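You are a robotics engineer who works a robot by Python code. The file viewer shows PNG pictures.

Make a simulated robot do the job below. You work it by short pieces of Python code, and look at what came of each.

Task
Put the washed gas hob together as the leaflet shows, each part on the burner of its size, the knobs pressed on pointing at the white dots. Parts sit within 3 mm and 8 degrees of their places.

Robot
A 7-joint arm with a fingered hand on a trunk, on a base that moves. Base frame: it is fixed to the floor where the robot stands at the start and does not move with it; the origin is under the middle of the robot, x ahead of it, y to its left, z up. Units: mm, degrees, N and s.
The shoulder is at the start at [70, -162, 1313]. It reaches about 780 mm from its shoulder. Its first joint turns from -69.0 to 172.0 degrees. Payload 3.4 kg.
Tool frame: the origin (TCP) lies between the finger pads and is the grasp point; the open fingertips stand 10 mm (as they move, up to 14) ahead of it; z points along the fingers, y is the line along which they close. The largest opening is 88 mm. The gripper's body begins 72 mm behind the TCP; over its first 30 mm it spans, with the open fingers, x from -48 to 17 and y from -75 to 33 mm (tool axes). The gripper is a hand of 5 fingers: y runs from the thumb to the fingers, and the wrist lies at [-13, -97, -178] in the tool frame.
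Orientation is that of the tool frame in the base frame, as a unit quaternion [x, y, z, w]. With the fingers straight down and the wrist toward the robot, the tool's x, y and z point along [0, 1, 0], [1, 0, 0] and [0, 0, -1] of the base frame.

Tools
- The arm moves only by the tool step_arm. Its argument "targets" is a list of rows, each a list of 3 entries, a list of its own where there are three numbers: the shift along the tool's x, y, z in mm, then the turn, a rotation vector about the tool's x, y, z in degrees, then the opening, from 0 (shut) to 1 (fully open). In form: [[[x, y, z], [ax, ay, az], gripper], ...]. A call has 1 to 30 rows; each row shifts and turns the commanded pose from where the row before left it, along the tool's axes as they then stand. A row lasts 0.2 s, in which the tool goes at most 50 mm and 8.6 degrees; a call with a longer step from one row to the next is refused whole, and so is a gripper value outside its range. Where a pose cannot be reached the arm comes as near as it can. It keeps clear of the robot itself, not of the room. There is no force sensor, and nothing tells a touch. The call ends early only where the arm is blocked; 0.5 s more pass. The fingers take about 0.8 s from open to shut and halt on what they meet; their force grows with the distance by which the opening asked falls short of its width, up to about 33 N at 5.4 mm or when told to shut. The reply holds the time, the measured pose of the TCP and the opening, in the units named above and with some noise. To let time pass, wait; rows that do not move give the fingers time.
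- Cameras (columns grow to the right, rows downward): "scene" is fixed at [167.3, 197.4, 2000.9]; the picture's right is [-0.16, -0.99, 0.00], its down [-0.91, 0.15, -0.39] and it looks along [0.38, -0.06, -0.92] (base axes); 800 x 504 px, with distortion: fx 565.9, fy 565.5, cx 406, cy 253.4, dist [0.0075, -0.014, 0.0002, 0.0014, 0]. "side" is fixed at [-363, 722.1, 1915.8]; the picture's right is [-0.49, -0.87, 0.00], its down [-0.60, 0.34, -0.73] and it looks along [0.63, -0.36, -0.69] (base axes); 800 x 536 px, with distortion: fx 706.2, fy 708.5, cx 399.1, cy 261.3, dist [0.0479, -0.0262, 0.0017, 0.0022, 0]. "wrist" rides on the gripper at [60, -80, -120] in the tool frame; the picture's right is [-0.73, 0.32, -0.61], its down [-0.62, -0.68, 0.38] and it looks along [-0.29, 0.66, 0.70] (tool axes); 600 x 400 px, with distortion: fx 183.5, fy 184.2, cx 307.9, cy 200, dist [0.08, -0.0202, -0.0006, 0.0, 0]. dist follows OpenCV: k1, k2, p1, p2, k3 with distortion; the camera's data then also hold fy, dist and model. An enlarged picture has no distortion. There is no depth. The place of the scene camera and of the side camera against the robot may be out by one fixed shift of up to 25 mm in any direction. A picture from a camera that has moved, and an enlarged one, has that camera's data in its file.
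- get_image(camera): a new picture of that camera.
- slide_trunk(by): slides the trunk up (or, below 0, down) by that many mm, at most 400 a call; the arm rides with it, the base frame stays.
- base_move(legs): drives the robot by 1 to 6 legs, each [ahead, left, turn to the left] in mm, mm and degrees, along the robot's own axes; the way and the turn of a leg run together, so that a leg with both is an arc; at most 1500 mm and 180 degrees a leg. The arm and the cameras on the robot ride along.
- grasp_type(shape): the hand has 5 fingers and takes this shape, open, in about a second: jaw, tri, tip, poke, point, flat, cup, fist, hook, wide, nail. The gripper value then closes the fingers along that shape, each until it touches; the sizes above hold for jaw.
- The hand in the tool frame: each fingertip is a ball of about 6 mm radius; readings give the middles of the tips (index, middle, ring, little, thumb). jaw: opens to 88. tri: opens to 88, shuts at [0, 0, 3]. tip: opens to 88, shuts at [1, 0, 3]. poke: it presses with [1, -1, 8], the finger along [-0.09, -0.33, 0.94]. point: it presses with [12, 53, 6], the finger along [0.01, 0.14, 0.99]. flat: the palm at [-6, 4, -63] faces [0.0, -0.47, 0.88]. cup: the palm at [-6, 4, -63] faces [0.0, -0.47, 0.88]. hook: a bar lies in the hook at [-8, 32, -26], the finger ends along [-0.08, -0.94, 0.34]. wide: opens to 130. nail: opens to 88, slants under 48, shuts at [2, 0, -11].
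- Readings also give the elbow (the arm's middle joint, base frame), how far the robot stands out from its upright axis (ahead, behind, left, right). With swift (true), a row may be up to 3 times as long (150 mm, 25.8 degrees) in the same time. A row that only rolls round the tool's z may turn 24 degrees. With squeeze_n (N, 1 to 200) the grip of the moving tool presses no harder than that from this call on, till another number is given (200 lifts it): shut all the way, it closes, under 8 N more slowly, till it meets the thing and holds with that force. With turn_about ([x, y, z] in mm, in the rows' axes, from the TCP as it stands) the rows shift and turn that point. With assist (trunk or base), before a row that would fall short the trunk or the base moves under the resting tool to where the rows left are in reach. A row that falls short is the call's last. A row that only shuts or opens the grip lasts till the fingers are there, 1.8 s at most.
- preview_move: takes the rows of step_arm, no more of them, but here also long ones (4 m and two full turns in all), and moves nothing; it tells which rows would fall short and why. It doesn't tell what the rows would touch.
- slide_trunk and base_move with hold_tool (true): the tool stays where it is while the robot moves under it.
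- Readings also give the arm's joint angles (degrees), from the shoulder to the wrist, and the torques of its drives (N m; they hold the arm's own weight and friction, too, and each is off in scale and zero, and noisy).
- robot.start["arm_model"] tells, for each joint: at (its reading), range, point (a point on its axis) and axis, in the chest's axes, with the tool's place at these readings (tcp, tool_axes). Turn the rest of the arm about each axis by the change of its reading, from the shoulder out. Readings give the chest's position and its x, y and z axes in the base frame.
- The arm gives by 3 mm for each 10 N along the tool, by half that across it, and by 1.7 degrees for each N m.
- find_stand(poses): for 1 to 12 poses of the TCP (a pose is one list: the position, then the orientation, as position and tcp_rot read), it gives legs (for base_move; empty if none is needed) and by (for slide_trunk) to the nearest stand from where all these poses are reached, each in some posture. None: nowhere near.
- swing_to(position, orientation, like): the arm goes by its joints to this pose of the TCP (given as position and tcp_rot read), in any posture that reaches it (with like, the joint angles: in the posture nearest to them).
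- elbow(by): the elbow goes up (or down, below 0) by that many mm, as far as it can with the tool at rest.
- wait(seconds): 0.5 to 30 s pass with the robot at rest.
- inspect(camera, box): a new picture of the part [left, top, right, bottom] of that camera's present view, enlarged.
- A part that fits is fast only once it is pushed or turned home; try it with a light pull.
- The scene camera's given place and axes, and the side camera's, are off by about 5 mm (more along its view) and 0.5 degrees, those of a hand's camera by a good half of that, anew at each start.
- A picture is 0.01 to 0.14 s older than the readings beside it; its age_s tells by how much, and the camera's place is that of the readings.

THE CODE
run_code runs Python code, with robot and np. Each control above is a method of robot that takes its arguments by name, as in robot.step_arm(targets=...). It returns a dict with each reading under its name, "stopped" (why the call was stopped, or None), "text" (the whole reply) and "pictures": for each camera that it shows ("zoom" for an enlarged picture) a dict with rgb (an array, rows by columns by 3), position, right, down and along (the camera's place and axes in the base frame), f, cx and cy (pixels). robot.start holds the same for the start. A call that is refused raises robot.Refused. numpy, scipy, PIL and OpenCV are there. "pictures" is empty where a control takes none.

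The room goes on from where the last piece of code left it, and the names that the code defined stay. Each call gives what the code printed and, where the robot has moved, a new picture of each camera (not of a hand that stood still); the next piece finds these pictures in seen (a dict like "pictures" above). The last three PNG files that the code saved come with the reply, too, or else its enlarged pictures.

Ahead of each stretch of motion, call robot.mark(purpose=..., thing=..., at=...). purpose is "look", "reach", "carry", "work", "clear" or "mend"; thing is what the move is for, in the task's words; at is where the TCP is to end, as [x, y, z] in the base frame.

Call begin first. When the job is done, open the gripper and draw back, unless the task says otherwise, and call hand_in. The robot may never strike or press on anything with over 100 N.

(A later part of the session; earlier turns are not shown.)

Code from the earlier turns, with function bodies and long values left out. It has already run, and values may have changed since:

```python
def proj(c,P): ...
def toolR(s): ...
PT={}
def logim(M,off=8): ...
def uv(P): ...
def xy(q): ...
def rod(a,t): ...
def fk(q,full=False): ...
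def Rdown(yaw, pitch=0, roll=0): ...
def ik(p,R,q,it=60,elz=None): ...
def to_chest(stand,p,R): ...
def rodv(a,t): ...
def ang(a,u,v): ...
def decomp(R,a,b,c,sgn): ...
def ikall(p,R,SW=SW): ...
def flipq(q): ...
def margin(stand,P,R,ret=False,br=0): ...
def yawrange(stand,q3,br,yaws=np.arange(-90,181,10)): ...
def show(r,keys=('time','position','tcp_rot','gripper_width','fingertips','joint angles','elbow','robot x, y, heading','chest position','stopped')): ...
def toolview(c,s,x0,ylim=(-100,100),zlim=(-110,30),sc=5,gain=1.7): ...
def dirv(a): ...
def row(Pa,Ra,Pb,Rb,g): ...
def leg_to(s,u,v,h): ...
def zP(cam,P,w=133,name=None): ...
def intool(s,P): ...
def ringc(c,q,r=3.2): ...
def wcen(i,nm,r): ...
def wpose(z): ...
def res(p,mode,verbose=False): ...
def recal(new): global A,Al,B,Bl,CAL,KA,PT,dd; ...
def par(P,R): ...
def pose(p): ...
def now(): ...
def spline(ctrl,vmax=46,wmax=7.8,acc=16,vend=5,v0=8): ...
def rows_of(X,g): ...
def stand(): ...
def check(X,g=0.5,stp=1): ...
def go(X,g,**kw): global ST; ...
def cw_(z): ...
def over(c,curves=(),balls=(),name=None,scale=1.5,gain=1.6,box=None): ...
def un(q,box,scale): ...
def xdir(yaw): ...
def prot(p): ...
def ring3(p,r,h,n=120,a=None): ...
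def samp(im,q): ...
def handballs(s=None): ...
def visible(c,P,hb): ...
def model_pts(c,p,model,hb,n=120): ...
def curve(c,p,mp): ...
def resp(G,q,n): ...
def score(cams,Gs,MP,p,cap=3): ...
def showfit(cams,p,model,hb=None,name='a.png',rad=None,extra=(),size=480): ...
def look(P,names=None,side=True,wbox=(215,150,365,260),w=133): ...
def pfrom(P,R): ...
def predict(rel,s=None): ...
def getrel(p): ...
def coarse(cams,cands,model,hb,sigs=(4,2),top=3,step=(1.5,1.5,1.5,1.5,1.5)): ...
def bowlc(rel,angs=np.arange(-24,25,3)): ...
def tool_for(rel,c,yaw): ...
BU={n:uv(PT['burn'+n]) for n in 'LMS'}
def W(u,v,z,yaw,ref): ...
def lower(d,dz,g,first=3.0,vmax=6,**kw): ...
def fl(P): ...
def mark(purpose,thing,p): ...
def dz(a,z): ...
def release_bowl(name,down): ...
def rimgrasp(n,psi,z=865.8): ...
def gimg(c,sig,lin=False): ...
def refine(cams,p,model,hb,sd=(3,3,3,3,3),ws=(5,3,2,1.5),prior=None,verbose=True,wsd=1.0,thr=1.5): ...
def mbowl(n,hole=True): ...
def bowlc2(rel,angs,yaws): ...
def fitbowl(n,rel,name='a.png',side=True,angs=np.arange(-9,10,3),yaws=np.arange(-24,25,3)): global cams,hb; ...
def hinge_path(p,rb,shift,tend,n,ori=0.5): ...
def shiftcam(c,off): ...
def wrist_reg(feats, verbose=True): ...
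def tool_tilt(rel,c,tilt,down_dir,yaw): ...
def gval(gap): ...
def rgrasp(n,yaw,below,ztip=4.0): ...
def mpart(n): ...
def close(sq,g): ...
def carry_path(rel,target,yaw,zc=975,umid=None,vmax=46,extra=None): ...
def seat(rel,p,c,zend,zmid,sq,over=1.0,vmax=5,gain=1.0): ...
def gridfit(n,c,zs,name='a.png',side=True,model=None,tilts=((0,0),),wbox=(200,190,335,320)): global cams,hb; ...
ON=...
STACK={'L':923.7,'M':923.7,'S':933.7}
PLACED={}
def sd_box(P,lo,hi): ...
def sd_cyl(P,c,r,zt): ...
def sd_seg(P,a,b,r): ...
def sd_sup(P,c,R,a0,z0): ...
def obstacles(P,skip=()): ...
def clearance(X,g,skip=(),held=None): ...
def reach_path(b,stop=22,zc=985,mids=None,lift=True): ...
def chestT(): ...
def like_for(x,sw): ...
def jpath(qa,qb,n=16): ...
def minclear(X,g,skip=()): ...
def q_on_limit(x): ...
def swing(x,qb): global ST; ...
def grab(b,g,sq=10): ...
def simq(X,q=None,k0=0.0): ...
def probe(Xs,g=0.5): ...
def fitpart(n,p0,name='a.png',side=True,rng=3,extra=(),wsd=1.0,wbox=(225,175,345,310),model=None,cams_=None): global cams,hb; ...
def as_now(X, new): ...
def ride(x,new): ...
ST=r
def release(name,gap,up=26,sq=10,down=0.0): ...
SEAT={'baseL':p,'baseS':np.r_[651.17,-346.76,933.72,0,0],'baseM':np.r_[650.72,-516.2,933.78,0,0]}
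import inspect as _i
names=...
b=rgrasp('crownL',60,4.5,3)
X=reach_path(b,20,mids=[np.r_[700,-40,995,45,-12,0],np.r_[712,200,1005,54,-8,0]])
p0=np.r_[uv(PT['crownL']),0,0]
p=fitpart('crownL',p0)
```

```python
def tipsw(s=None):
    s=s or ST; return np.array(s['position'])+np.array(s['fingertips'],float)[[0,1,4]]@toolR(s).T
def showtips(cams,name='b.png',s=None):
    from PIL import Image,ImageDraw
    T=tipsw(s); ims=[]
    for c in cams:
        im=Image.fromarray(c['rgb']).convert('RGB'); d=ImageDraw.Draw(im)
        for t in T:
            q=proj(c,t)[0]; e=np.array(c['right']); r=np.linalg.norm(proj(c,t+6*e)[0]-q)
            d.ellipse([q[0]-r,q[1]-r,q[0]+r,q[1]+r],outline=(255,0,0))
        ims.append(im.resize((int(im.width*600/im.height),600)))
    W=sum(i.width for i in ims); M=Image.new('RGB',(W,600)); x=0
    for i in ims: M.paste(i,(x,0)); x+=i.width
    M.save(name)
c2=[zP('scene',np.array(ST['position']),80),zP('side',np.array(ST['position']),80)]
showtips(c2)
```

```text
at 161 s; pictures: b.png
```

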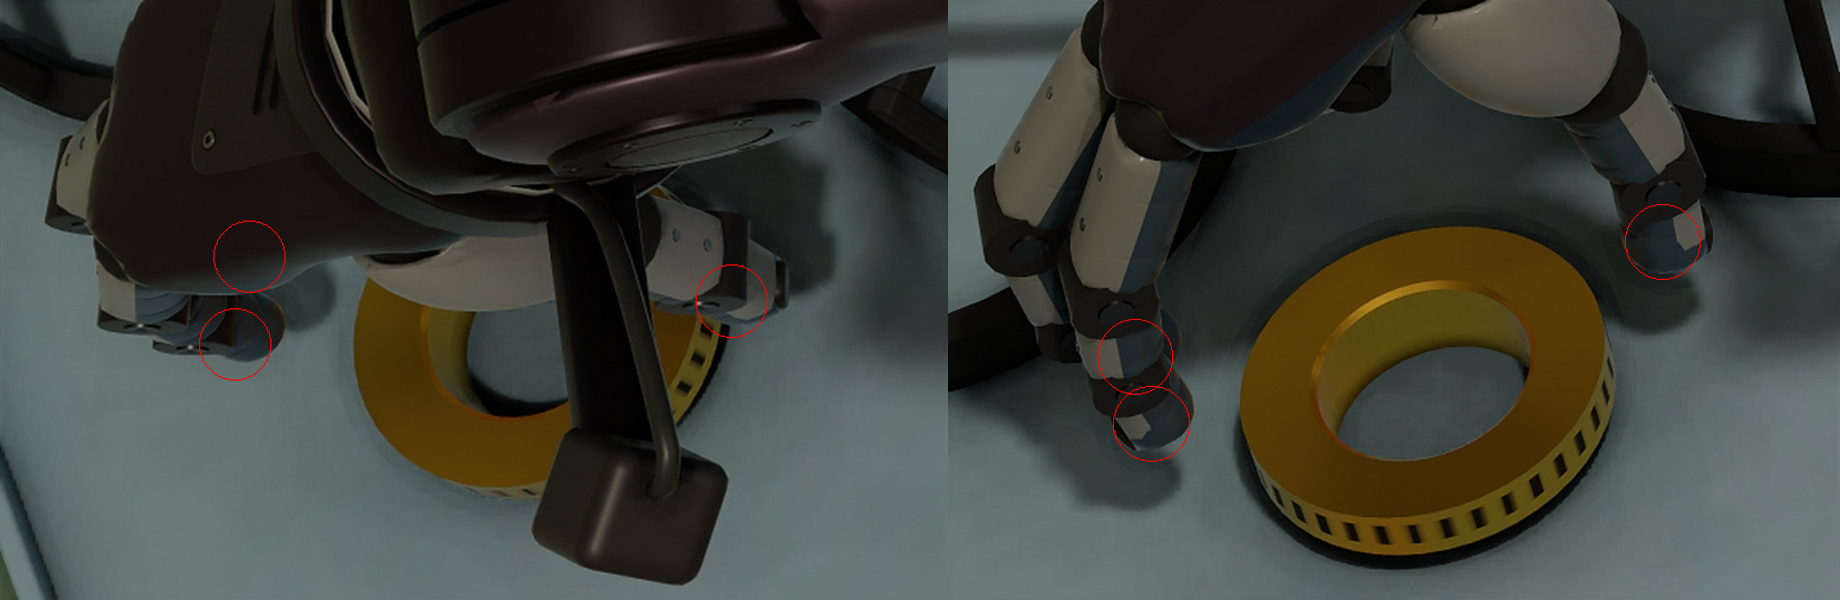

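```python
b2=dz(b,-0.3)
grab(b2,gval(71),10)
p=fitpart('crownL',p); rel=getrel(p); print(rel[0])
```

```text
t 163.5 at [700.03 461.9  868.8   60.41   0.46  -0.04] err  w 52.0 q [52.4, 18.4, -60.1, 73.4, 41.1, -57.8, 17.6]
tips [[7.3, 31.9, 2.9], [-8.4, 31.9, 2.7], [0.5, -33.1, 2.1]]
fit [701.   461.33 870.55  -0.56  -0.12] wrist off [-0.38  0.72 -0.86] [(31, 66, 0.32), (219, 248, 0.29), (111, 155, 0.37)]
[-1.12 -0.03 -1.75]
at 164 s; pictures: scene, wrist, side, a.png
```

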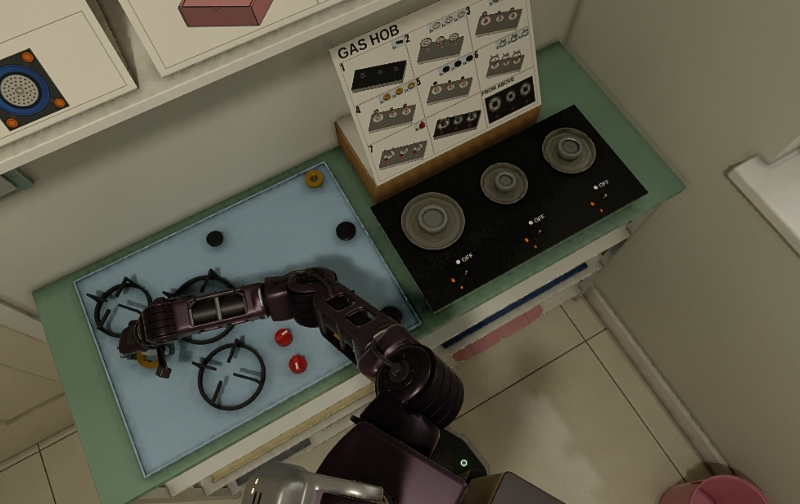

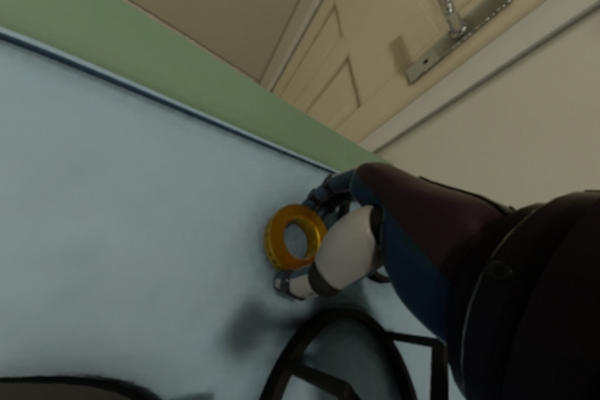

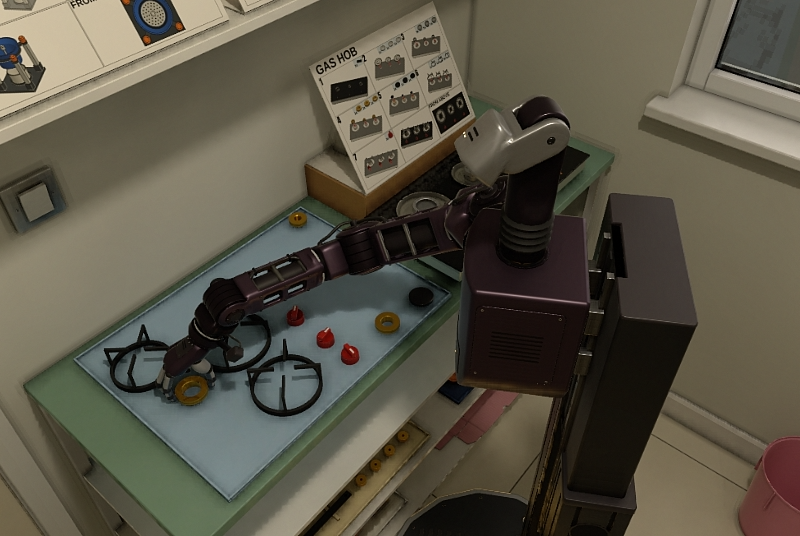

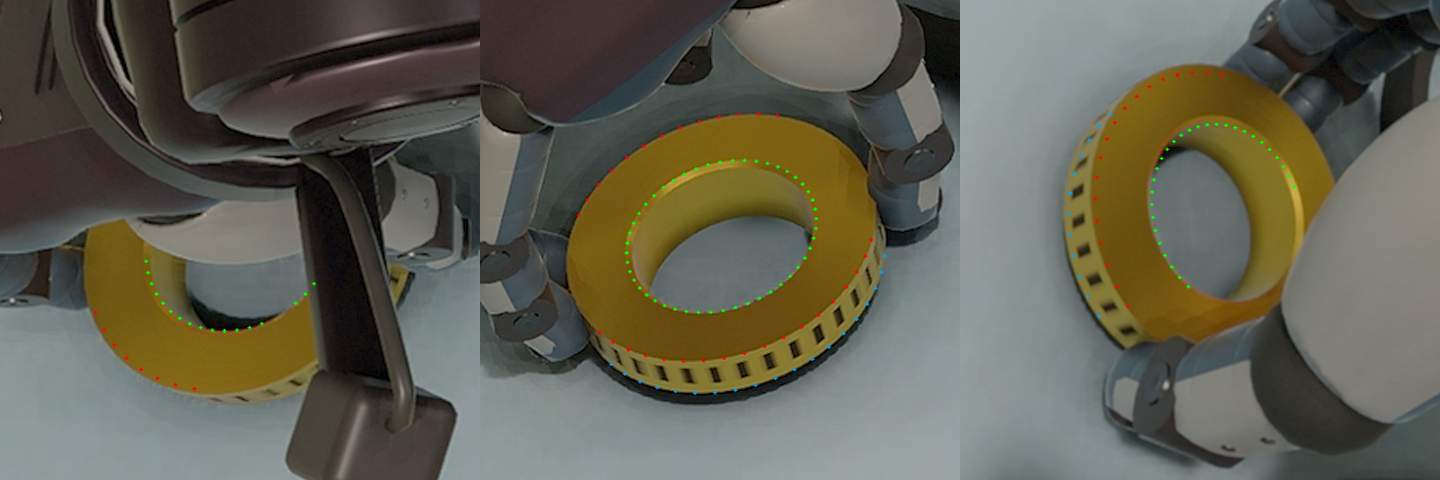

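```python
cL=SEAT['baseL'][:2]
X,bb=carry_path(rel,[cL[0],cL[1],954.5],42,zc=975,extra=[np.r_[712,200,1000,54,-8,0],np.r_[700,-30,995,45,-12,0]])
print(np.round(X)); check(X,0)
heldC=lambda R,zt: np.array([[R*np.cos(t)*0.75,R*np.sin(t)*0.75,zt+8,8] for t in np.linspace(0,6.28,12)])
clearance(X,0.6,skip=('crownL','stackL'),held=heldC(29,rel[0][2]))
```

```text
[[ 700.  462.  869.   60.    0.   -0.]
 [ 700.  462.  881.   60.    0.   -0.]
 [ 700.  459.  907.   60.    0.   -0.]
 [ 701.  442.  943.   60.   -0.   -0.]
 [ 702.  404.  967.   59.   -1.   -0.]
 [ 704.  361.  979.   58.   -3.   -0.]
 [ 706.  316.  986.   57.   -4.   -0.]
 [ 707.  271.  991.   56.   -5.   -0.]
 [ 708.  226.  994.   54.   -7.   -0.]
 [ 708.  181.  996.   53.   -8.   -0.]
 [ 707.  136.  997.   51.   -9.   -0.]
 [ 705.   90.  997.   50.   -9.    0.]
 [ 701.   45.  995.   48.  -10.    0.]
 [ 694.    1.  993.   47.   -9.    0.]
 [ 686.  -44.  990.   45.   -8.    0.]
 [ 675.  -87.  986.   44.   -5.    0.]
 [ 664. -122.  979.   43.   -3.    0.]
 [ 656. -147.  971.   42.   -1.    0.]
 [ 652. -161.  960.   42.   -0.    0.]
 [ 651. -165.  953.   42.    0.    0.]]
rows 19 margins [39, 37, 35, 31, 29, 29, 30, 27, 24, 22, 21, 21, 23, 26, 28, 25, 22, 21, 21, 20]
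every row is in reach
clear [((23, 1.0), 'supL')]
at 164 s; pictures: scene, wrist, side
```

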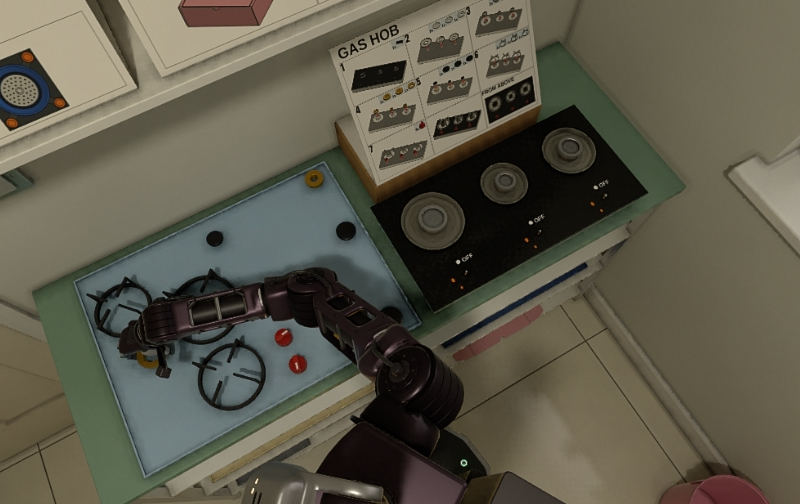

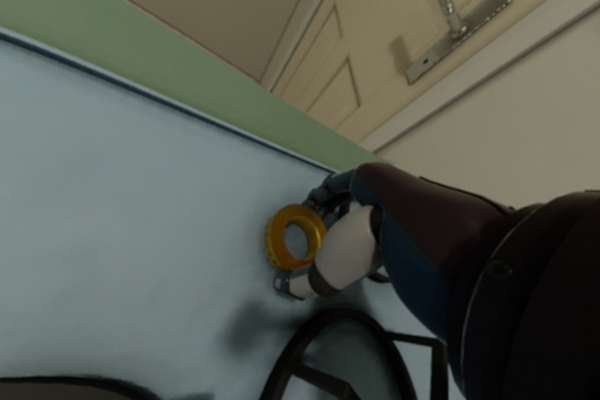

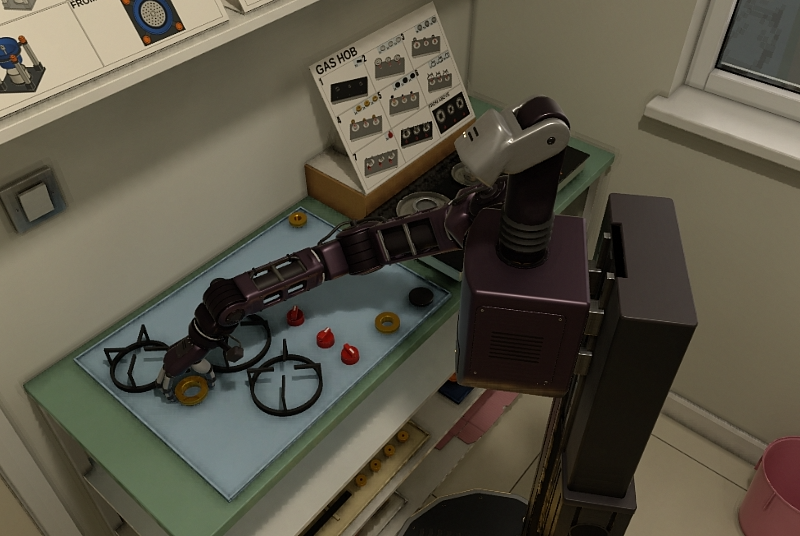

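```python
mark('carry','large brass crown',dz(bb,-11))
go(X,0,squeeze_n=10)
pp=predict(rel); print(pp)
p=fitpart('crownL',pp); rel=getrel(p); print(rel[0])
```

```text
t 168.6 at [ 649.14 -164.03  949.5    41.7    -0.47    0.47] err [-2.16  0.72 -3.26 -0.3  -0.51  0.13] w 50.3 q [71.7, 120.5, -103.7, 100.7, 132.7, -32.8, -60.7]
tips [[7.8, 30.6, 3.3], [-6.7, 31.8, 3.7], [0.2, -32.9, 2.8]]
[ 649.87 -164.91  951.24    0.43   -0.29]
fit [ 647.28 -165.93  950.82    0.39   -0.75] wrist off [ 0.73  0.03 -0.59] [(169, 194, 0.33), (222, 255, 0.29), (78, 154, 0.43)]
[-0.17 -2.64 -1.34]
at 169 s; pictures: scene, wrist, side, a.png
```

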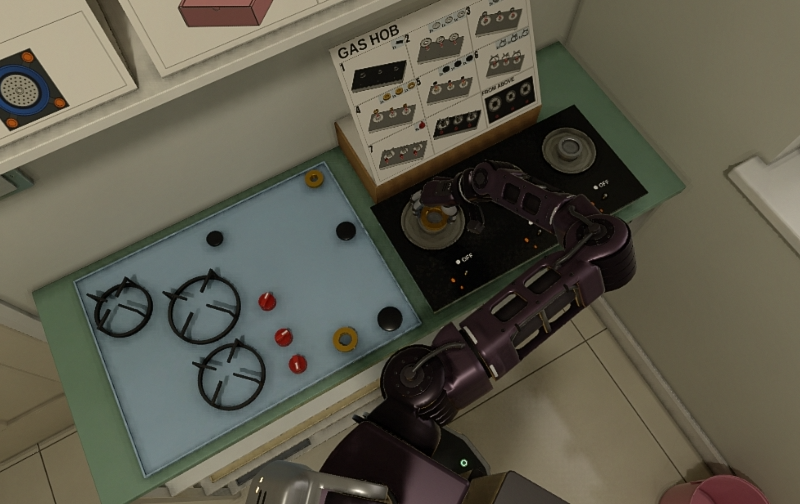

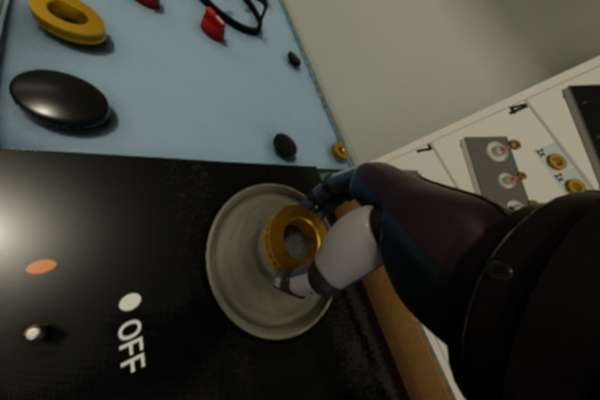

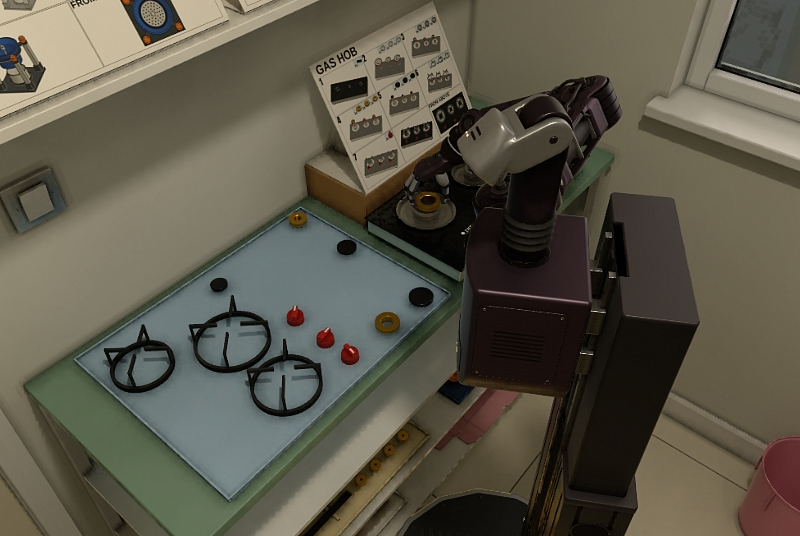

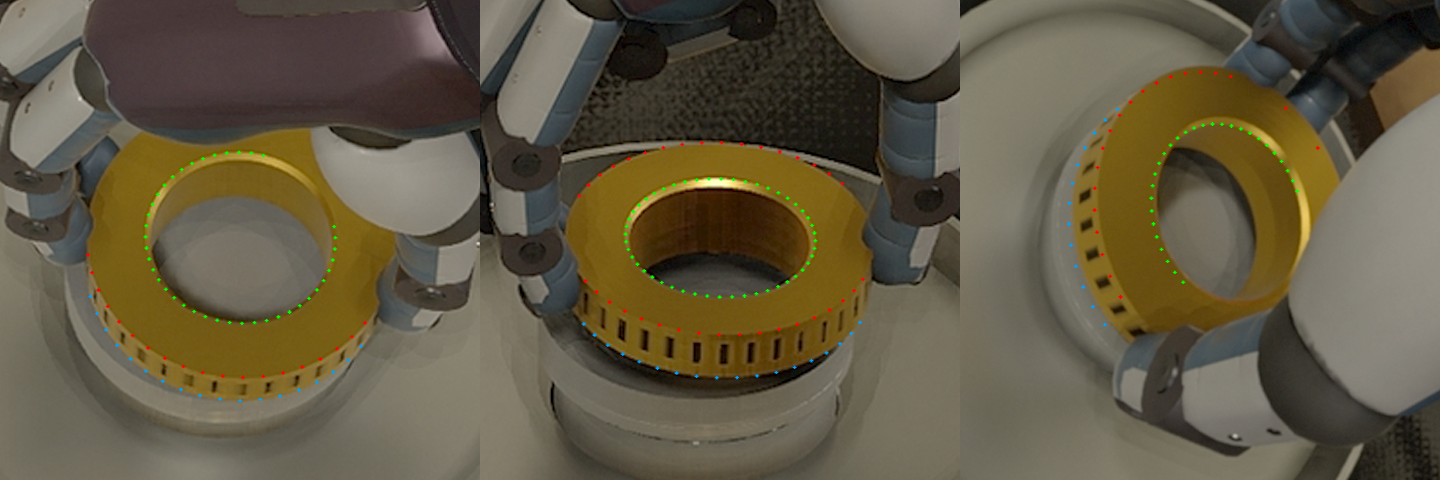

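```python
a=now(); m=tool_for(rel,[cL[0],cL[1],951.6],a[3]); print(m-a)
go(np.array([a,a+(m-a)*np.r_[0.6,0.6,1,1,1,1],m]),0,squeeze_n=10)
pp=predict(rel); print(pp)
p=fitpart('crownL',pp); rel=getrel(p); print(rel[0])
```

```text
[4.73 0.31 0.74 0.   0.82 0.21]
t 169.5 at [ 653.26 -163.87  952.7    41.71    0.66    0.78] err [-0.61 -0.15  2.46  0.01  0.32  0.1 ] w 50.3 q [70.0, 119.4, -101.9, 100.0, 131.9, -33.4, -58.8]
tips [[7.8, 30.6, 3.3], [-6.7, 31.8, 3.7], [0.2, -32.9, 2.8]]
[ 651.43 -165.76  954.07   -0.13    0.3 ]
fit [ 652.27 -164.78  952.77    0.09    0.05] wrist off [-0.26 -0.16  0.4 ] [(163, 193, 0.3), (224, 255, 0.24), (95, 159, 0.45)]
[-0.02 -1.35 -0.06]
at 170 s; pictures: scene, wrist, side, a.png
```

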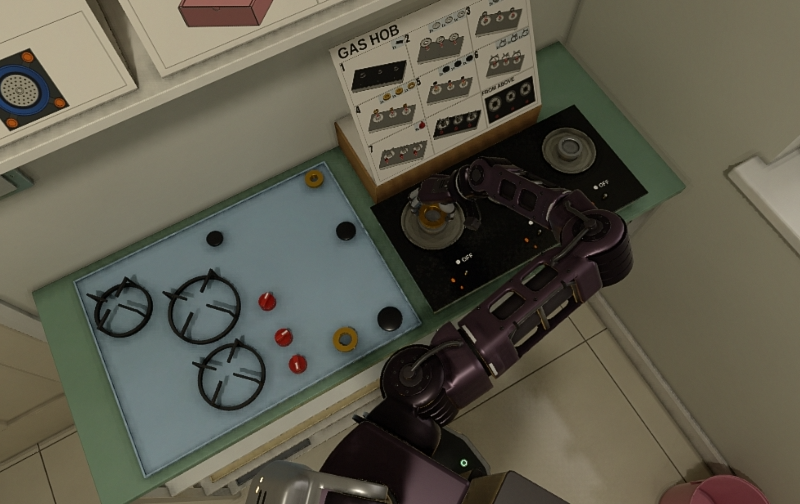

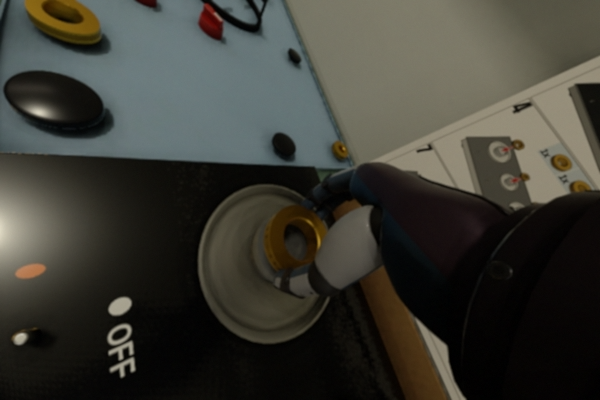

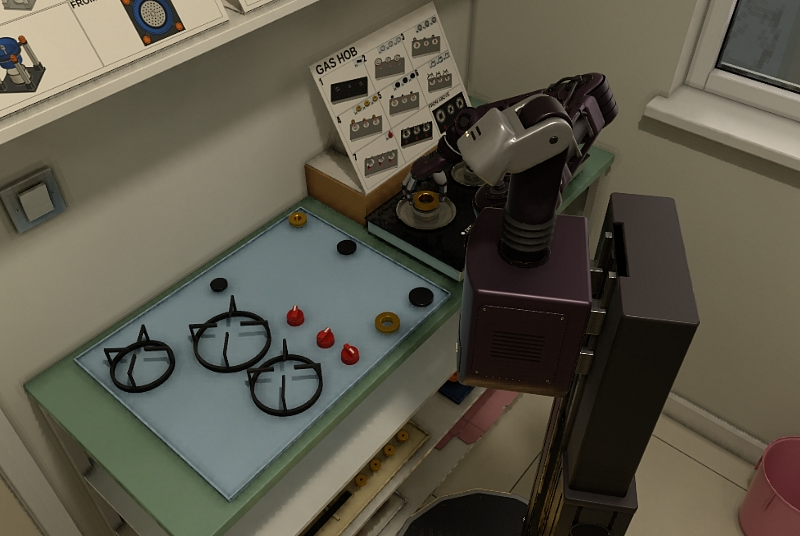

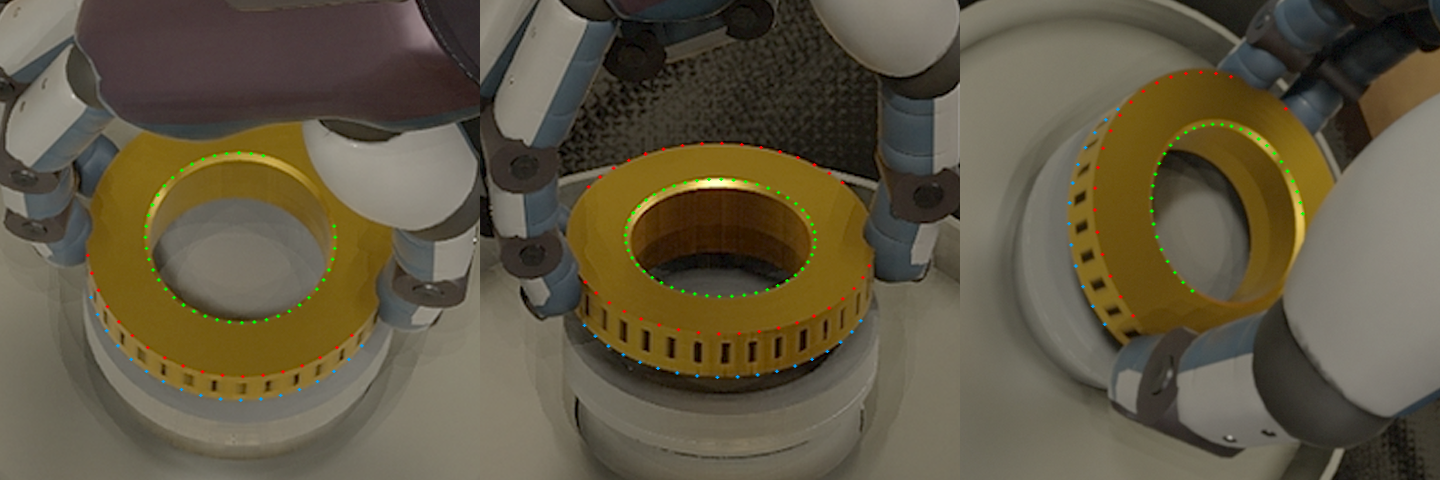

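```python
seat(rel,p,cL,943.7,950.5,10,over=0.3)
pp=predict(rel); print(pp)
p=fitpart('crownL',pp)
```

```text
corr [-0.23 -0.83 -2.27  0.    0.02 -0.1 ]
t 170.8 at [ 652.37 -164.82  941.8    41.71    0.44    0.36] err [-0.66 -0.12 -1.53 -0.   -0.24 -0.32] w 50.6 q [71.4, 119.1, -104.5, 99.6, 132.3, -32.1, -60.5]
tips [[6.1, 30.9, 3.4], [-7.2, 30.5, 2.6], [0.2, -32.9, 2.8]]
[-0.81, 4.37, 4.39, -0.12, 0.17, 0.12, 0.03]
[ 651.38 -165.73  941.87   -0.08   -0.39]
fit [ 651.18 -166.68  943.72   -0.27   -0.18] wrist off [ 0.01 -0.3  -0.08] [(162, 189, 0.31), (214, 255, 0.27), (56, 147, 0.49)]
at 171 s; pictures: scene, wrist, side, a.png
```

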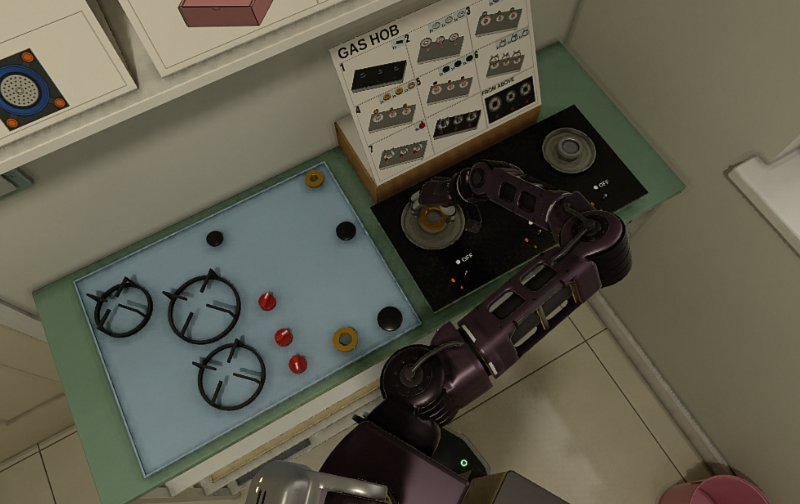

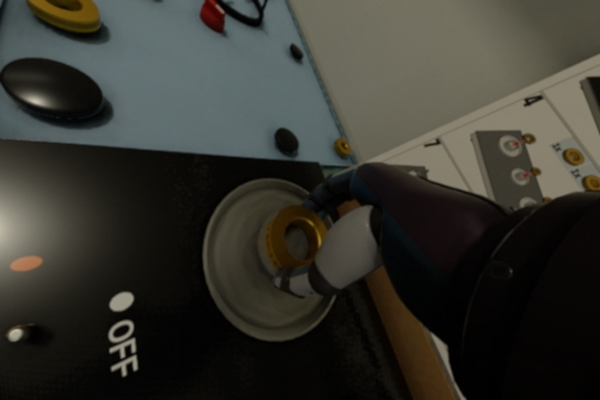

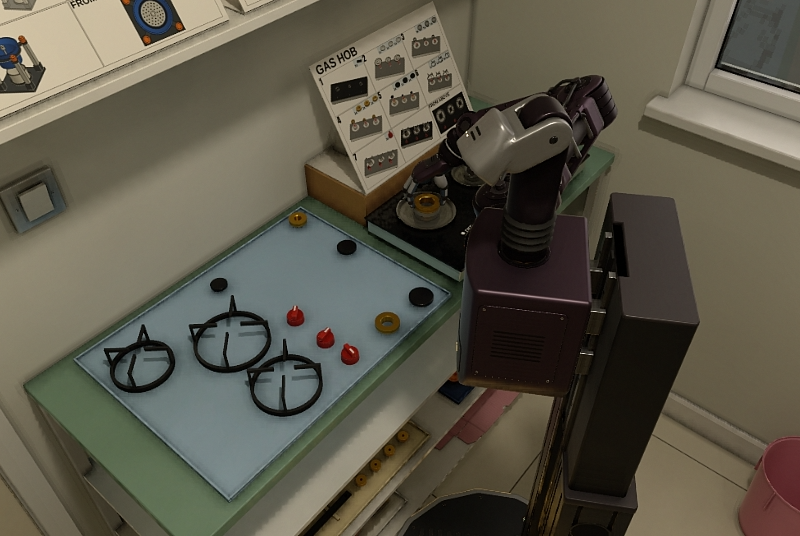

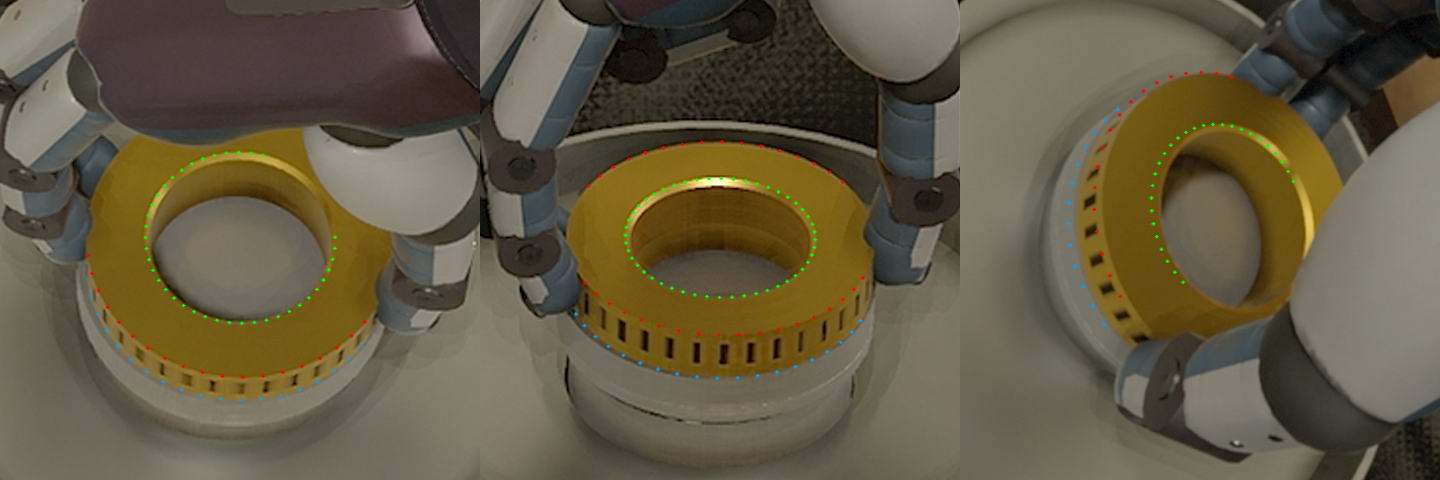

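```python
release('large brass crown',68,up=24,sq=10)
p=fitpart('crownL',p); SEAT['crownL']=p; ON['crownL']=False; STACK['L']=943.7
jobs={'crownS':(uv(PT['crownS']),range(-20,26,5)),'crownM':(uv(PT['crownM']),range(-30,91,10)),'capL':(uv(PT['capL']),range(-30,91,10)),'capM':(uv(PT['capM']),range(-30,91,10)),'capS':(uv(PT['capS']),range(-30,61,10)),
 'bL':(np.r_[BU['L'][:2],948],range(-60,61,10)),'bS':(np.r_[BU['S'][:2],948],range(-60,61,10)),'bM':(np.r_[BU['M'][:2],948],range(-60,61,10))}
def best(st,c,ys):
    m=[(int(margin(st,*pose(np.r_[c,y,0,0]),br=1)),y) for y in ys]; return max(m)
for st in [stand(),(180,100,30.8,1223),(180,40,30.8,1223),(180,0,30.8,1223),(175,40,15,1223),(175,0,15,1223),(175,-20,15,1223),(175,90,15,1223)]:
    print(np.round(st),{k:best(st,*v) for k,v in jobs.items()})
```

```text
t 172.9 at [ 651.71 -164.89  965.9    41.82    0.44    0.36] err  w 67.9 q [69.0, 121.1, -99.1, 101.2, 131.0, -34.8, -57.4]
tips [[7.7, 39.3, 2.6], [-8.2, 39.9, 3.3], [0.5, -39.5, 2.9]]
fit [ 651.12 -166.68  943.75   -0.18   -0.24] wrist off [ 0.17 -1.11  1.82] [(218, 258, 0.25), (244, 288, 0.2), (175, 194, 0.36)]
[ 181.  163.   31. 1224.] {'crownS': (41, 5), 'crownM': (12, 90), 'capL': (13, 90), 'capM': (42, 40), 'capS': (39, 30), 'bL': (23, 50), 'bS': (22, 10), 'bM': (-99, 60)}
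[ 180.  100.   31. 1223.] {'crownS': (41, 15), 'crownM': (11, 90), 'capL': (13, 90), 'capM': (42, 50), 'capS': (29, 20), 'bL': (24, 50), 'bS': (22, 30), 'bM': (28, -30)}
[ 180.   40.   31. 1223.] {'crownS': (40, 20), 'crownM': (13, 90), 'capL': (10, 90), 'capM': (42, 50), 'capS': (7, 20), 'bL': (25, 60), 'bS': (21, 40), 'bM': (25, 0)}
[ 180.    0.   31. 1223.] {'crownS': (39, 20), 'crownM': (16, 90), 'capL': (10, 90), 'capM': (42, 60), 'capS': (-99, 60), 'bL': (20, 60), 'bS': (21, 50), 'bM': (23, 10)}
[ 175   40   15 1223] {'crownS': (21, 5), 'crownM': (22, 90), 'capL': (17, 90), 'capM': (43, 50), 'capS': (-99, 60), 'bL': (31, 50), 'bS': (23, 30), 'bM': (27, 0)}
[ 175    0   15 1223] {'crownS': (15, 10), 'crownM': (26, 90), 'capL': (18, 90), 'capM': (43, 60), 'capS': (-99, 60), 'bL': (31, 60), 'bS': (25, 30), 'bM': (25, 10)}
[ 175  -20   15 1223] {'crownS': (10, 10), 'crownM': (28, 90), 'capL': (19, 90), 'capM': (43, 60), 'capS': (-99, 60), 'bL': (29, 60), 'bS': (26, 30), 'bM': (25, 0)}
[ 175   90   15 1223] {'crownS': (25, 0), 'crownM': (19, 90), 'capL': (18, 90), 'capM': (42, 50), 'capS': (-99, 60), 'bL': (31, 50), 'bS': (24, 10), 'bM': (31, -20)}
at 173 s; pictures: scene, wrist, side, a.png
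```

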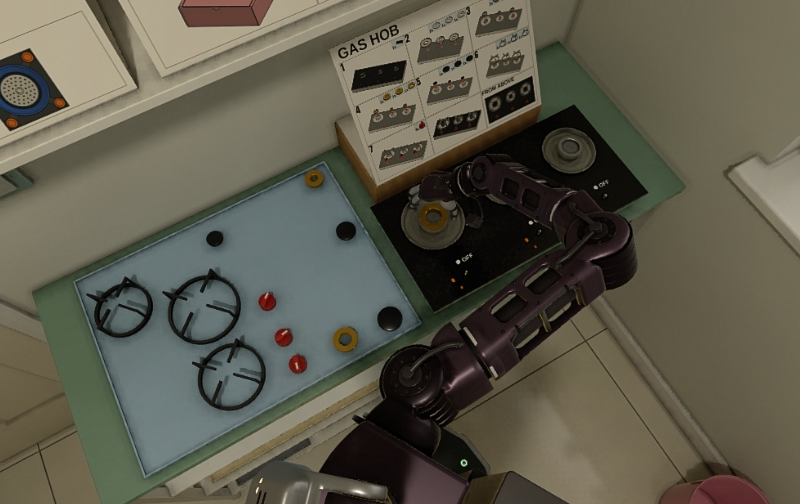

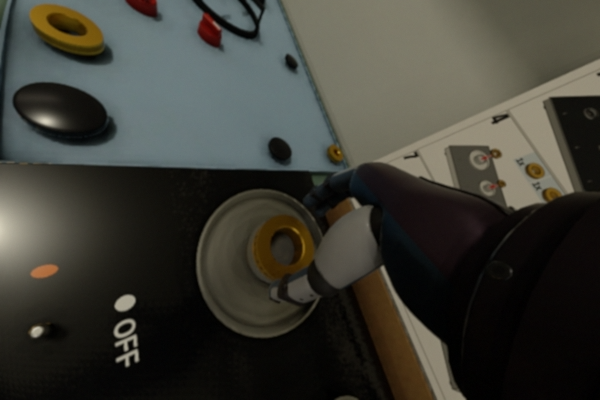

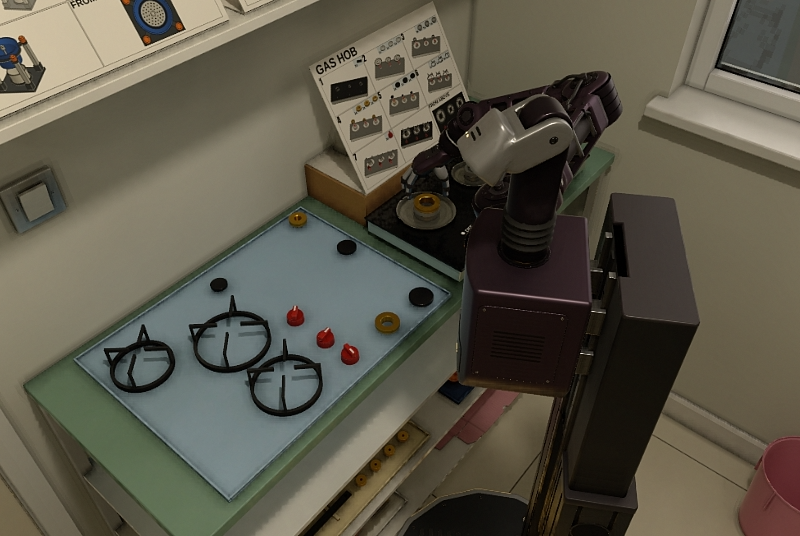

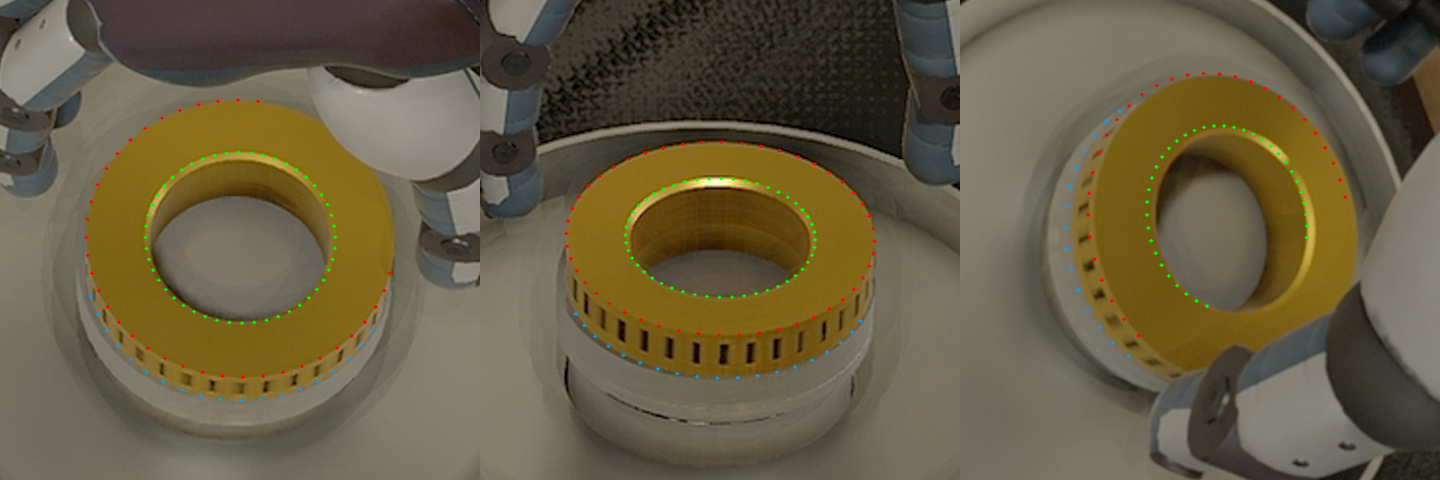

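```python
import time,itertools
t0=time.time()
jobs2={'crownS':(uv(PT['crownS']),range(-10,26,10)),'crownM':(uv(PT['crownM']),range(30,111,20)),'capL':(uv(PT['capL']),range(30,111,20)),'capM':(uv(PT['capM']),range(30,71,20)),'capS':(uv(PT['capS']),range(10,41,10)),
 'bL':(np.r_[BU['L'][:2],948],range(20,61,20)),'bS':(np.r_[BU['S'][:2],948],range(0,61,15)),'bM':(np.r_[BU['M'][:2],948],range(-40,21,15))}
res=[]
for u,v,h,z in itertools.product((120,150,180),(0,40,80,120),(20,31,42),(1223,1280)):
    st=(u,v,h,z); r={k:best(st,*x) for k,x in jobs2.items()}
    res.append((min(x[0] for k,x in r.items() if k!='capS'),st,r))
    if time.time()-t0>100: break
res.sort(key=lambda x:-x[0])
for r in res[:14]: print(r)
print(time.time()-t0,len(res))
```

```text
(23, (150, 80, 31, 1223), {'crownS': (30, 0), 'crownM': (24, 110), 'capL': (23, 110), 'capM': (42, 50), 'capS': (-99, 40), 'bL': (27, 40), 'bS': (25, 30), 'bM': (30, -40)})
(22, (150, 40, 31, 1223), {'crownS': (29, 0), 'crownM': (25, 110), 'capL': (22, 110), 'capM': (42, 50), 'capS': (-99, 40), 'bL': (23, 40), 'bS': (24, 30), 'bM': (28, -10)})
(21, (150, 0, 31, 1223), {'crownS': (26, 0), 'crownM': (28, 110), 'capL': (22, 110), 'capM': (42, 50), 'capS': (-99, 40), 'bL': (21, 40), 'bS': (24, 45), 'bM': (27, 5)})
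(21, (180, 0, 20, 1223), {'crownS': (28, 10), 'crownM': (29, 110), 'capL': (21, 110), 'capM': (42, 50), 'capS': (-99, 40), 'bL': (28, 60), 'bS': (24, 30), 'bM': (29, -10)})
(21, (180, 0, 31, 1280), {'crownS': (30, 0), 'crownM': (31, 110), 'capL': (25, 110), 'capM': (47, 50), 'capS': (-99, 40), 'bL': (23, 40), 'bS': (21, 45), 'bM': (23, -25)})
(21, (180, 40, 31, 1280), {'crownS': (33, 0), 'crownM': (28, 110), 'capL': (25, 110), 'capM': (47, 50), 'capS': (-99, 40), 'bL': (21, 40), 'bS': (22, 45), 'bM': (23, -10)})
(21, (180, 80, 20, 1280), {'crownS': (21, 0), 'crownM': (31, 110), 'capL': (29, 110), 'capM': (48, 50), 'capS': (-99, 40), 'bL': (30, 60), 'bS': (26, 0), 'bM': (32, -25)})
(21, (180, 120, 20, 1223), {'crownS': (35, 0), 'crownM': (21, 110), 'capL': (21, 110), 'capM': (42, 50), 'capS': (14, 20), 'bL': (21, 20), 'bS': (29, 0), 'bM': (28, -40)})
(21, (180, 120, 20, 1280), {'crownS': (22, -10), 'crownM': (30, 110), 'capL': (25, 90), 'capM': (47, 50), 'capS': (-99, 40), 'bL': (27, 40), 'bS': (27, 0), 'bM': (21, -40)})
(20, (180, 40, 20, 1223), {'crownS': (32, 0), 'crownM': (25, 110), 'capL': (20, 110), 'capM': (42, 50), 'capS': (-99, 40), 'bL': (26, 60), 'bS': (26, 15), 'bM': (27, -10)})
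(20, (180, 80, 20, 1223), {'crownS': (34, 0), 'crownM': (23, 110), 'capL': (20, 110), 'capM': (42, 50), 'capS': (-99, 40), 'bL': (23, 60), 'bS': (28, 15), 'bM': (25, -25)})
(20, (180, 80, 31, 1280), {'crownS': (34, 0), 'crownM': (26, 110), 'capL': (26, 110), 'capM': (47, 50), 'capS': (2, 20), 'bL': (20, 40), 'bS': (20, 30), 'bM': (27, -25)})
(19, (120, 0, 42, 1223), {'crownS': (19, 0), 'crownM': (29, 110), 'capL': (25, 110), 'capM': (43, 50), 'capS': (-99, 40), 'bL': (27, 60), 'bS': (19, 45), 'bM': (23, 5)})
(18, (150, 0, 42, 1280), {'crownS': (24, 0), 'crownM': (31, 110), 'capL': (27, 110), 'capM': (48, 50), 'capS': (-99, 40), 'bL': (18, 40), 'bS': (18, 0), 'bM': (21, -25)})
5.090999364852905 72
at 173 s; pictures: none, as the robot has not moved
```

```python
jobs3={k:jobs2[k] for k in ('crownM','capL','capM','bL','bS','bM')}
jobs3['crownM']=(uv(PT['crownM']),range(40,101,10)); jobs3['capL']=(uv(PT['capL']),range(40,101,10)); jobs3['bL']=(jobs2['bL'][0],range(20,71,10)); jobs3['bM']=(jobs2['bM'][0],range(-20,31,10))
for u in (40,70,100,130):
  for v in (-20,20):
    for h in (31,20):
      st=(u,v,h,1223); print(st,{k:best(st,*x) for k,x in jobs3.items()})
for yw in (-10,0,10,20):
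    b=rgrasp('crownS',yw,4.5,3); X=np.array([dz(b,60),dz(b,30),b]); print(yw,[int(margin(stand(),*pose(x),br=1)) for x in X]); clearance(X,gval(55),skip=('crownS',))
```

```text
(40, -20, 31, 1223) {'crownM': (41, 80), 'capL': (37, 90), 'capM': (40, 30), 'bL': (35, 40), 'bS': (26, 30), 'bM': (30, -20)}
(40, -20, 20, 1223) {'crownM': (42, 80), 'capL': (40, 80), 'capM': (26, 30), 'bL': (36, 40), 'bS': (36, 15), 'bM': (32, -20)}
(40, 20, 31, 1223) {'crownM': (40, 80), 'capL': (35, 80), 'capM': (41, 30), 'bL': (35, 40), 'bS': (26, 15), 'bM': (7, -20)}
(40, 20, 20, 1223) {'crownM': (41, 80), 'capL': (39, 80), 'capM': (29, 30), 'bL': (36, 30), 'bS': (35, 15), 'bM': (11, -20)}
(70, -20, 31, 1223) {'crownM': (40, 90), 'capL': (34, 100), 'capM': (43, 50), 'bL': (35, 40), 'bS': (22, 30), 'bM': (26, -10)}
(70, -20, 20, 1223) {'crownM': (41, 90), 'capL': (38, 90), 'capM': (42, 30), 'bL': (35, 50), 'bS': (36, 15), 'bM': (37, -10)}
(70, 20, 31, 1223) {'crownM': (37, 90), 'capL': (32, 90), 'capM': (42, 50), 'bL': (31, 40), 'bS': (24, 0), 'bM': (25, -20)}
(70, 20, 20, 1223) {'crownM': (40, 90), 'capL': (36, 90), 'capM': (43, 30), 'bL': (35, 40), 'bS': (36, 15), 'bM': (28, -20)}
(100, -20, 31, 1223) {'crownM': (37, 100), 'capL': (30, 100), 'capM': (43, 50), 'bL': (30, 60), 'bS': (27, 15), 'bM': (29, -10)}
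(100, -20, 20, 1223) {'crownM': (40, 90), 'capL': (36, 100), 'capM': (44, 50), 'bL': (35, 50), 'bS': (32, 15), 'bM': (32, 0)}
(100, 20, 31, 1223) {'crownM': (34, 100), 'capL': (29, 100), 'capM': (43, 50), 'bL': (26, 40), 'bS': (28, 15), 'bM': (28, -20)}
(100, 20, 20, 1223) {'crownM': (38, 100), 'capL': (33, 100), 'capM': (43, 50), 'bL': (35, 40), 'bS': (29, 30), 'bM': (34, -20)}
(130, -20, 31, 1223) {'crownM': (31, 100), 'capL': (23, 100), 'capM': (43, 50), 'bL': (25, 50), 'bS': (27, 30), 'bM': (29, 10)}
(130, -20, 20, 1223) {'crownM': (38, 100), 'capL': (29, 100), 'capM': (43, 50), 'bL': (34, 50), 'bS': (26, 30), 'bM': (26, 10)}
(130, 20, 31, 1223) {'crownM': (27, 100), 'capL': (23, 100), 'capM': (43, 50), 'bL': (22, 40), 'bS': (27, 30), 'bM': (30, 0)}
(130, 20, 20, 1223) {'crownM': (34, 100), 'capL': (28, 100), 'capM': (43, 50), 'bL': (34, 50), 'bS': (24, 30), 'bM': (28, 0)}
-10 [26, 29, 33]
clear [((15, 0.0), 'wall')]
0 [32, 35, 38]
clear [((15, 0.0), 'wall')]
10 [36, 39, 39]
clear [((14, 0.0), 'wall')]
20 [38, 39, 35]
clear [((12, 0.0), 'wall'), ((14, 2.0), 'leaflet')]
at 173 s; pictures: none, as the robot has not moved
```

```python
b=rgrasp('crownS',5,4.5,3); a=now()
X=spline([a,a+np.r_[3,15,10,0,0,0],np.r_[685,-40,990,32,-6,0],np.r_[770,15,975,15,-4,0],np.r_[b[0]-12,b[1]+3,b[2]+62,5,0,0],dz(b,36),dz(b,20)],vend=4)
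g=np.linspace(gval(68),gval(53),len(X)-1)
print(np.round(X)); check(X,g); clearance(X,g,skip=('crownS',))
```

```text
[[ 652. -165.  966.   42.    0.    0.]
 [ 655. -152.  971.   41.    0.    0.]
 [ 662. -127.  977.   39.   -1.    0.]
 [ 676.  -89.  982.   36.   -3.    0.]
 [ 695.  -52.  984.   31.   -4.    0.]
 [ 723.  -21.  982.   25.   -5.    0.]
 [ 759.   -1.  975.   18.   -4.    0.]
 [ 799.    7.  963.   13.   -3.    0.]
 [ 839.    8.  948.    9.   -2.    0.]
 [ 871.    5.  932.    7.   -1.    0.]
 [ 892.    2.  914.    5.   -0.    0.]
 [ 898.    1.  898.    5.   -0.    0.]
 [ 899.    0.  890.    5.    0.    0.]]
rows 12 margins [21, 21, 22, 25, 26, 25, 25, 30, 31, 33, 35, 37, 38]
would fall short: row 11, 12 (row 11: joint 1 at its end (1 is at the shoulder); short by 17.0 mm and 0.0 degrees; another posture of the arm reaches the last pose; with assist the robot looks for a place from which the rows are in reach)
clear [((12, 0.0), 'stackL'), ((15, 11.5), 'wall')]
at 173 s; pictures: scene, wrist, side
```

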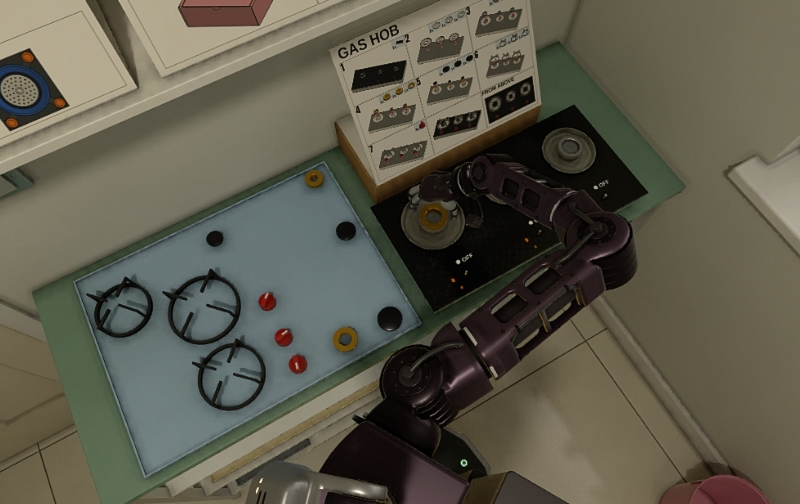

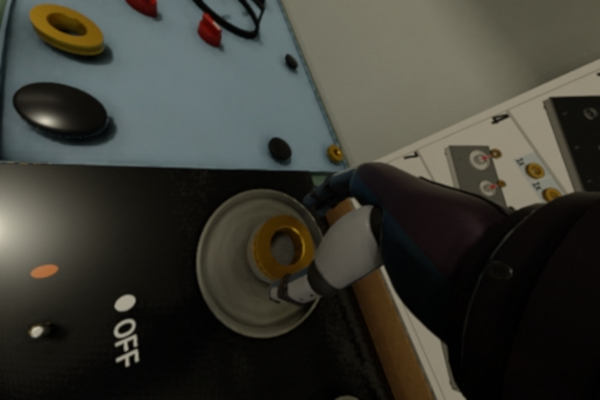

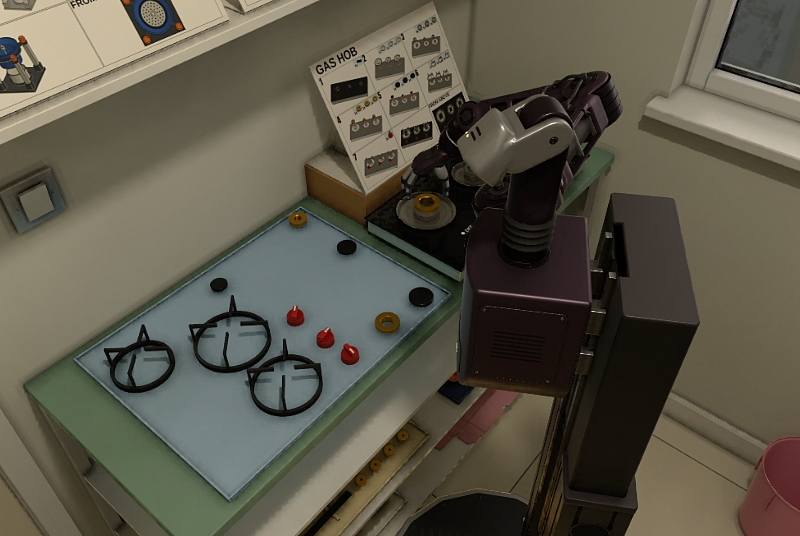

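```python
def pv(X,g=0.6): return robot.preview_move(targets=rows_of(X,g))['text'].split('\n')[0][:110]
cands={}
for i,(m1,m2) in enumerate([((700,-40,995,45,-12),(780,25,975,25,-8)),((700,-40,995,45,-15),(790,30,975,35,-12)),((690,-40,990,40,-15),(770,15,975,20,-15)),((690,-30,985,30,-20),(770,20,970,10,-18)),((700,-40,985,20,-10),(780,15,965,5,-8)),((690,-30,975,45,-5),(770,40,960,30,-5))]):
    X=spline([a,a+np.r_[3,15,10,0,0,0],np.r_[m1,0],np.r_[m2,0],np.r_[b[0]-12,b[1]+3,b[2]+62,5,0,0],dz(b,36),dz(b,20)],vend=4)
    cands[i]=X; print(i,len(X),pv(X))
r=robot.preview_move(targets=rows_of(X,0.6)); print(r.keys()); print(r['text'][:1200])
```

```text
0 13 every row is in reach
1 14 every row is in reach
2 13 every row is in reach
3 13 every row is in reach
4 13 every row is in reach
5 13 every row is in reach
dict_keys(['stopped', 'text', 'every row is in reach', 'fingertips at the last pose, as now bent (base frame)', 'pictures'])
every row is in reach
fingertips at the last pose, as now bent (base frame): [[873.0, 340.0, 886.0], [880.0, 327.0, 886.0], [845.0, 296.0, 935.0], [848.0, 287.0, 941.0], [805.0, 300.0, 886.0]]
at 173 s; pictures: scene, wrist, side
```

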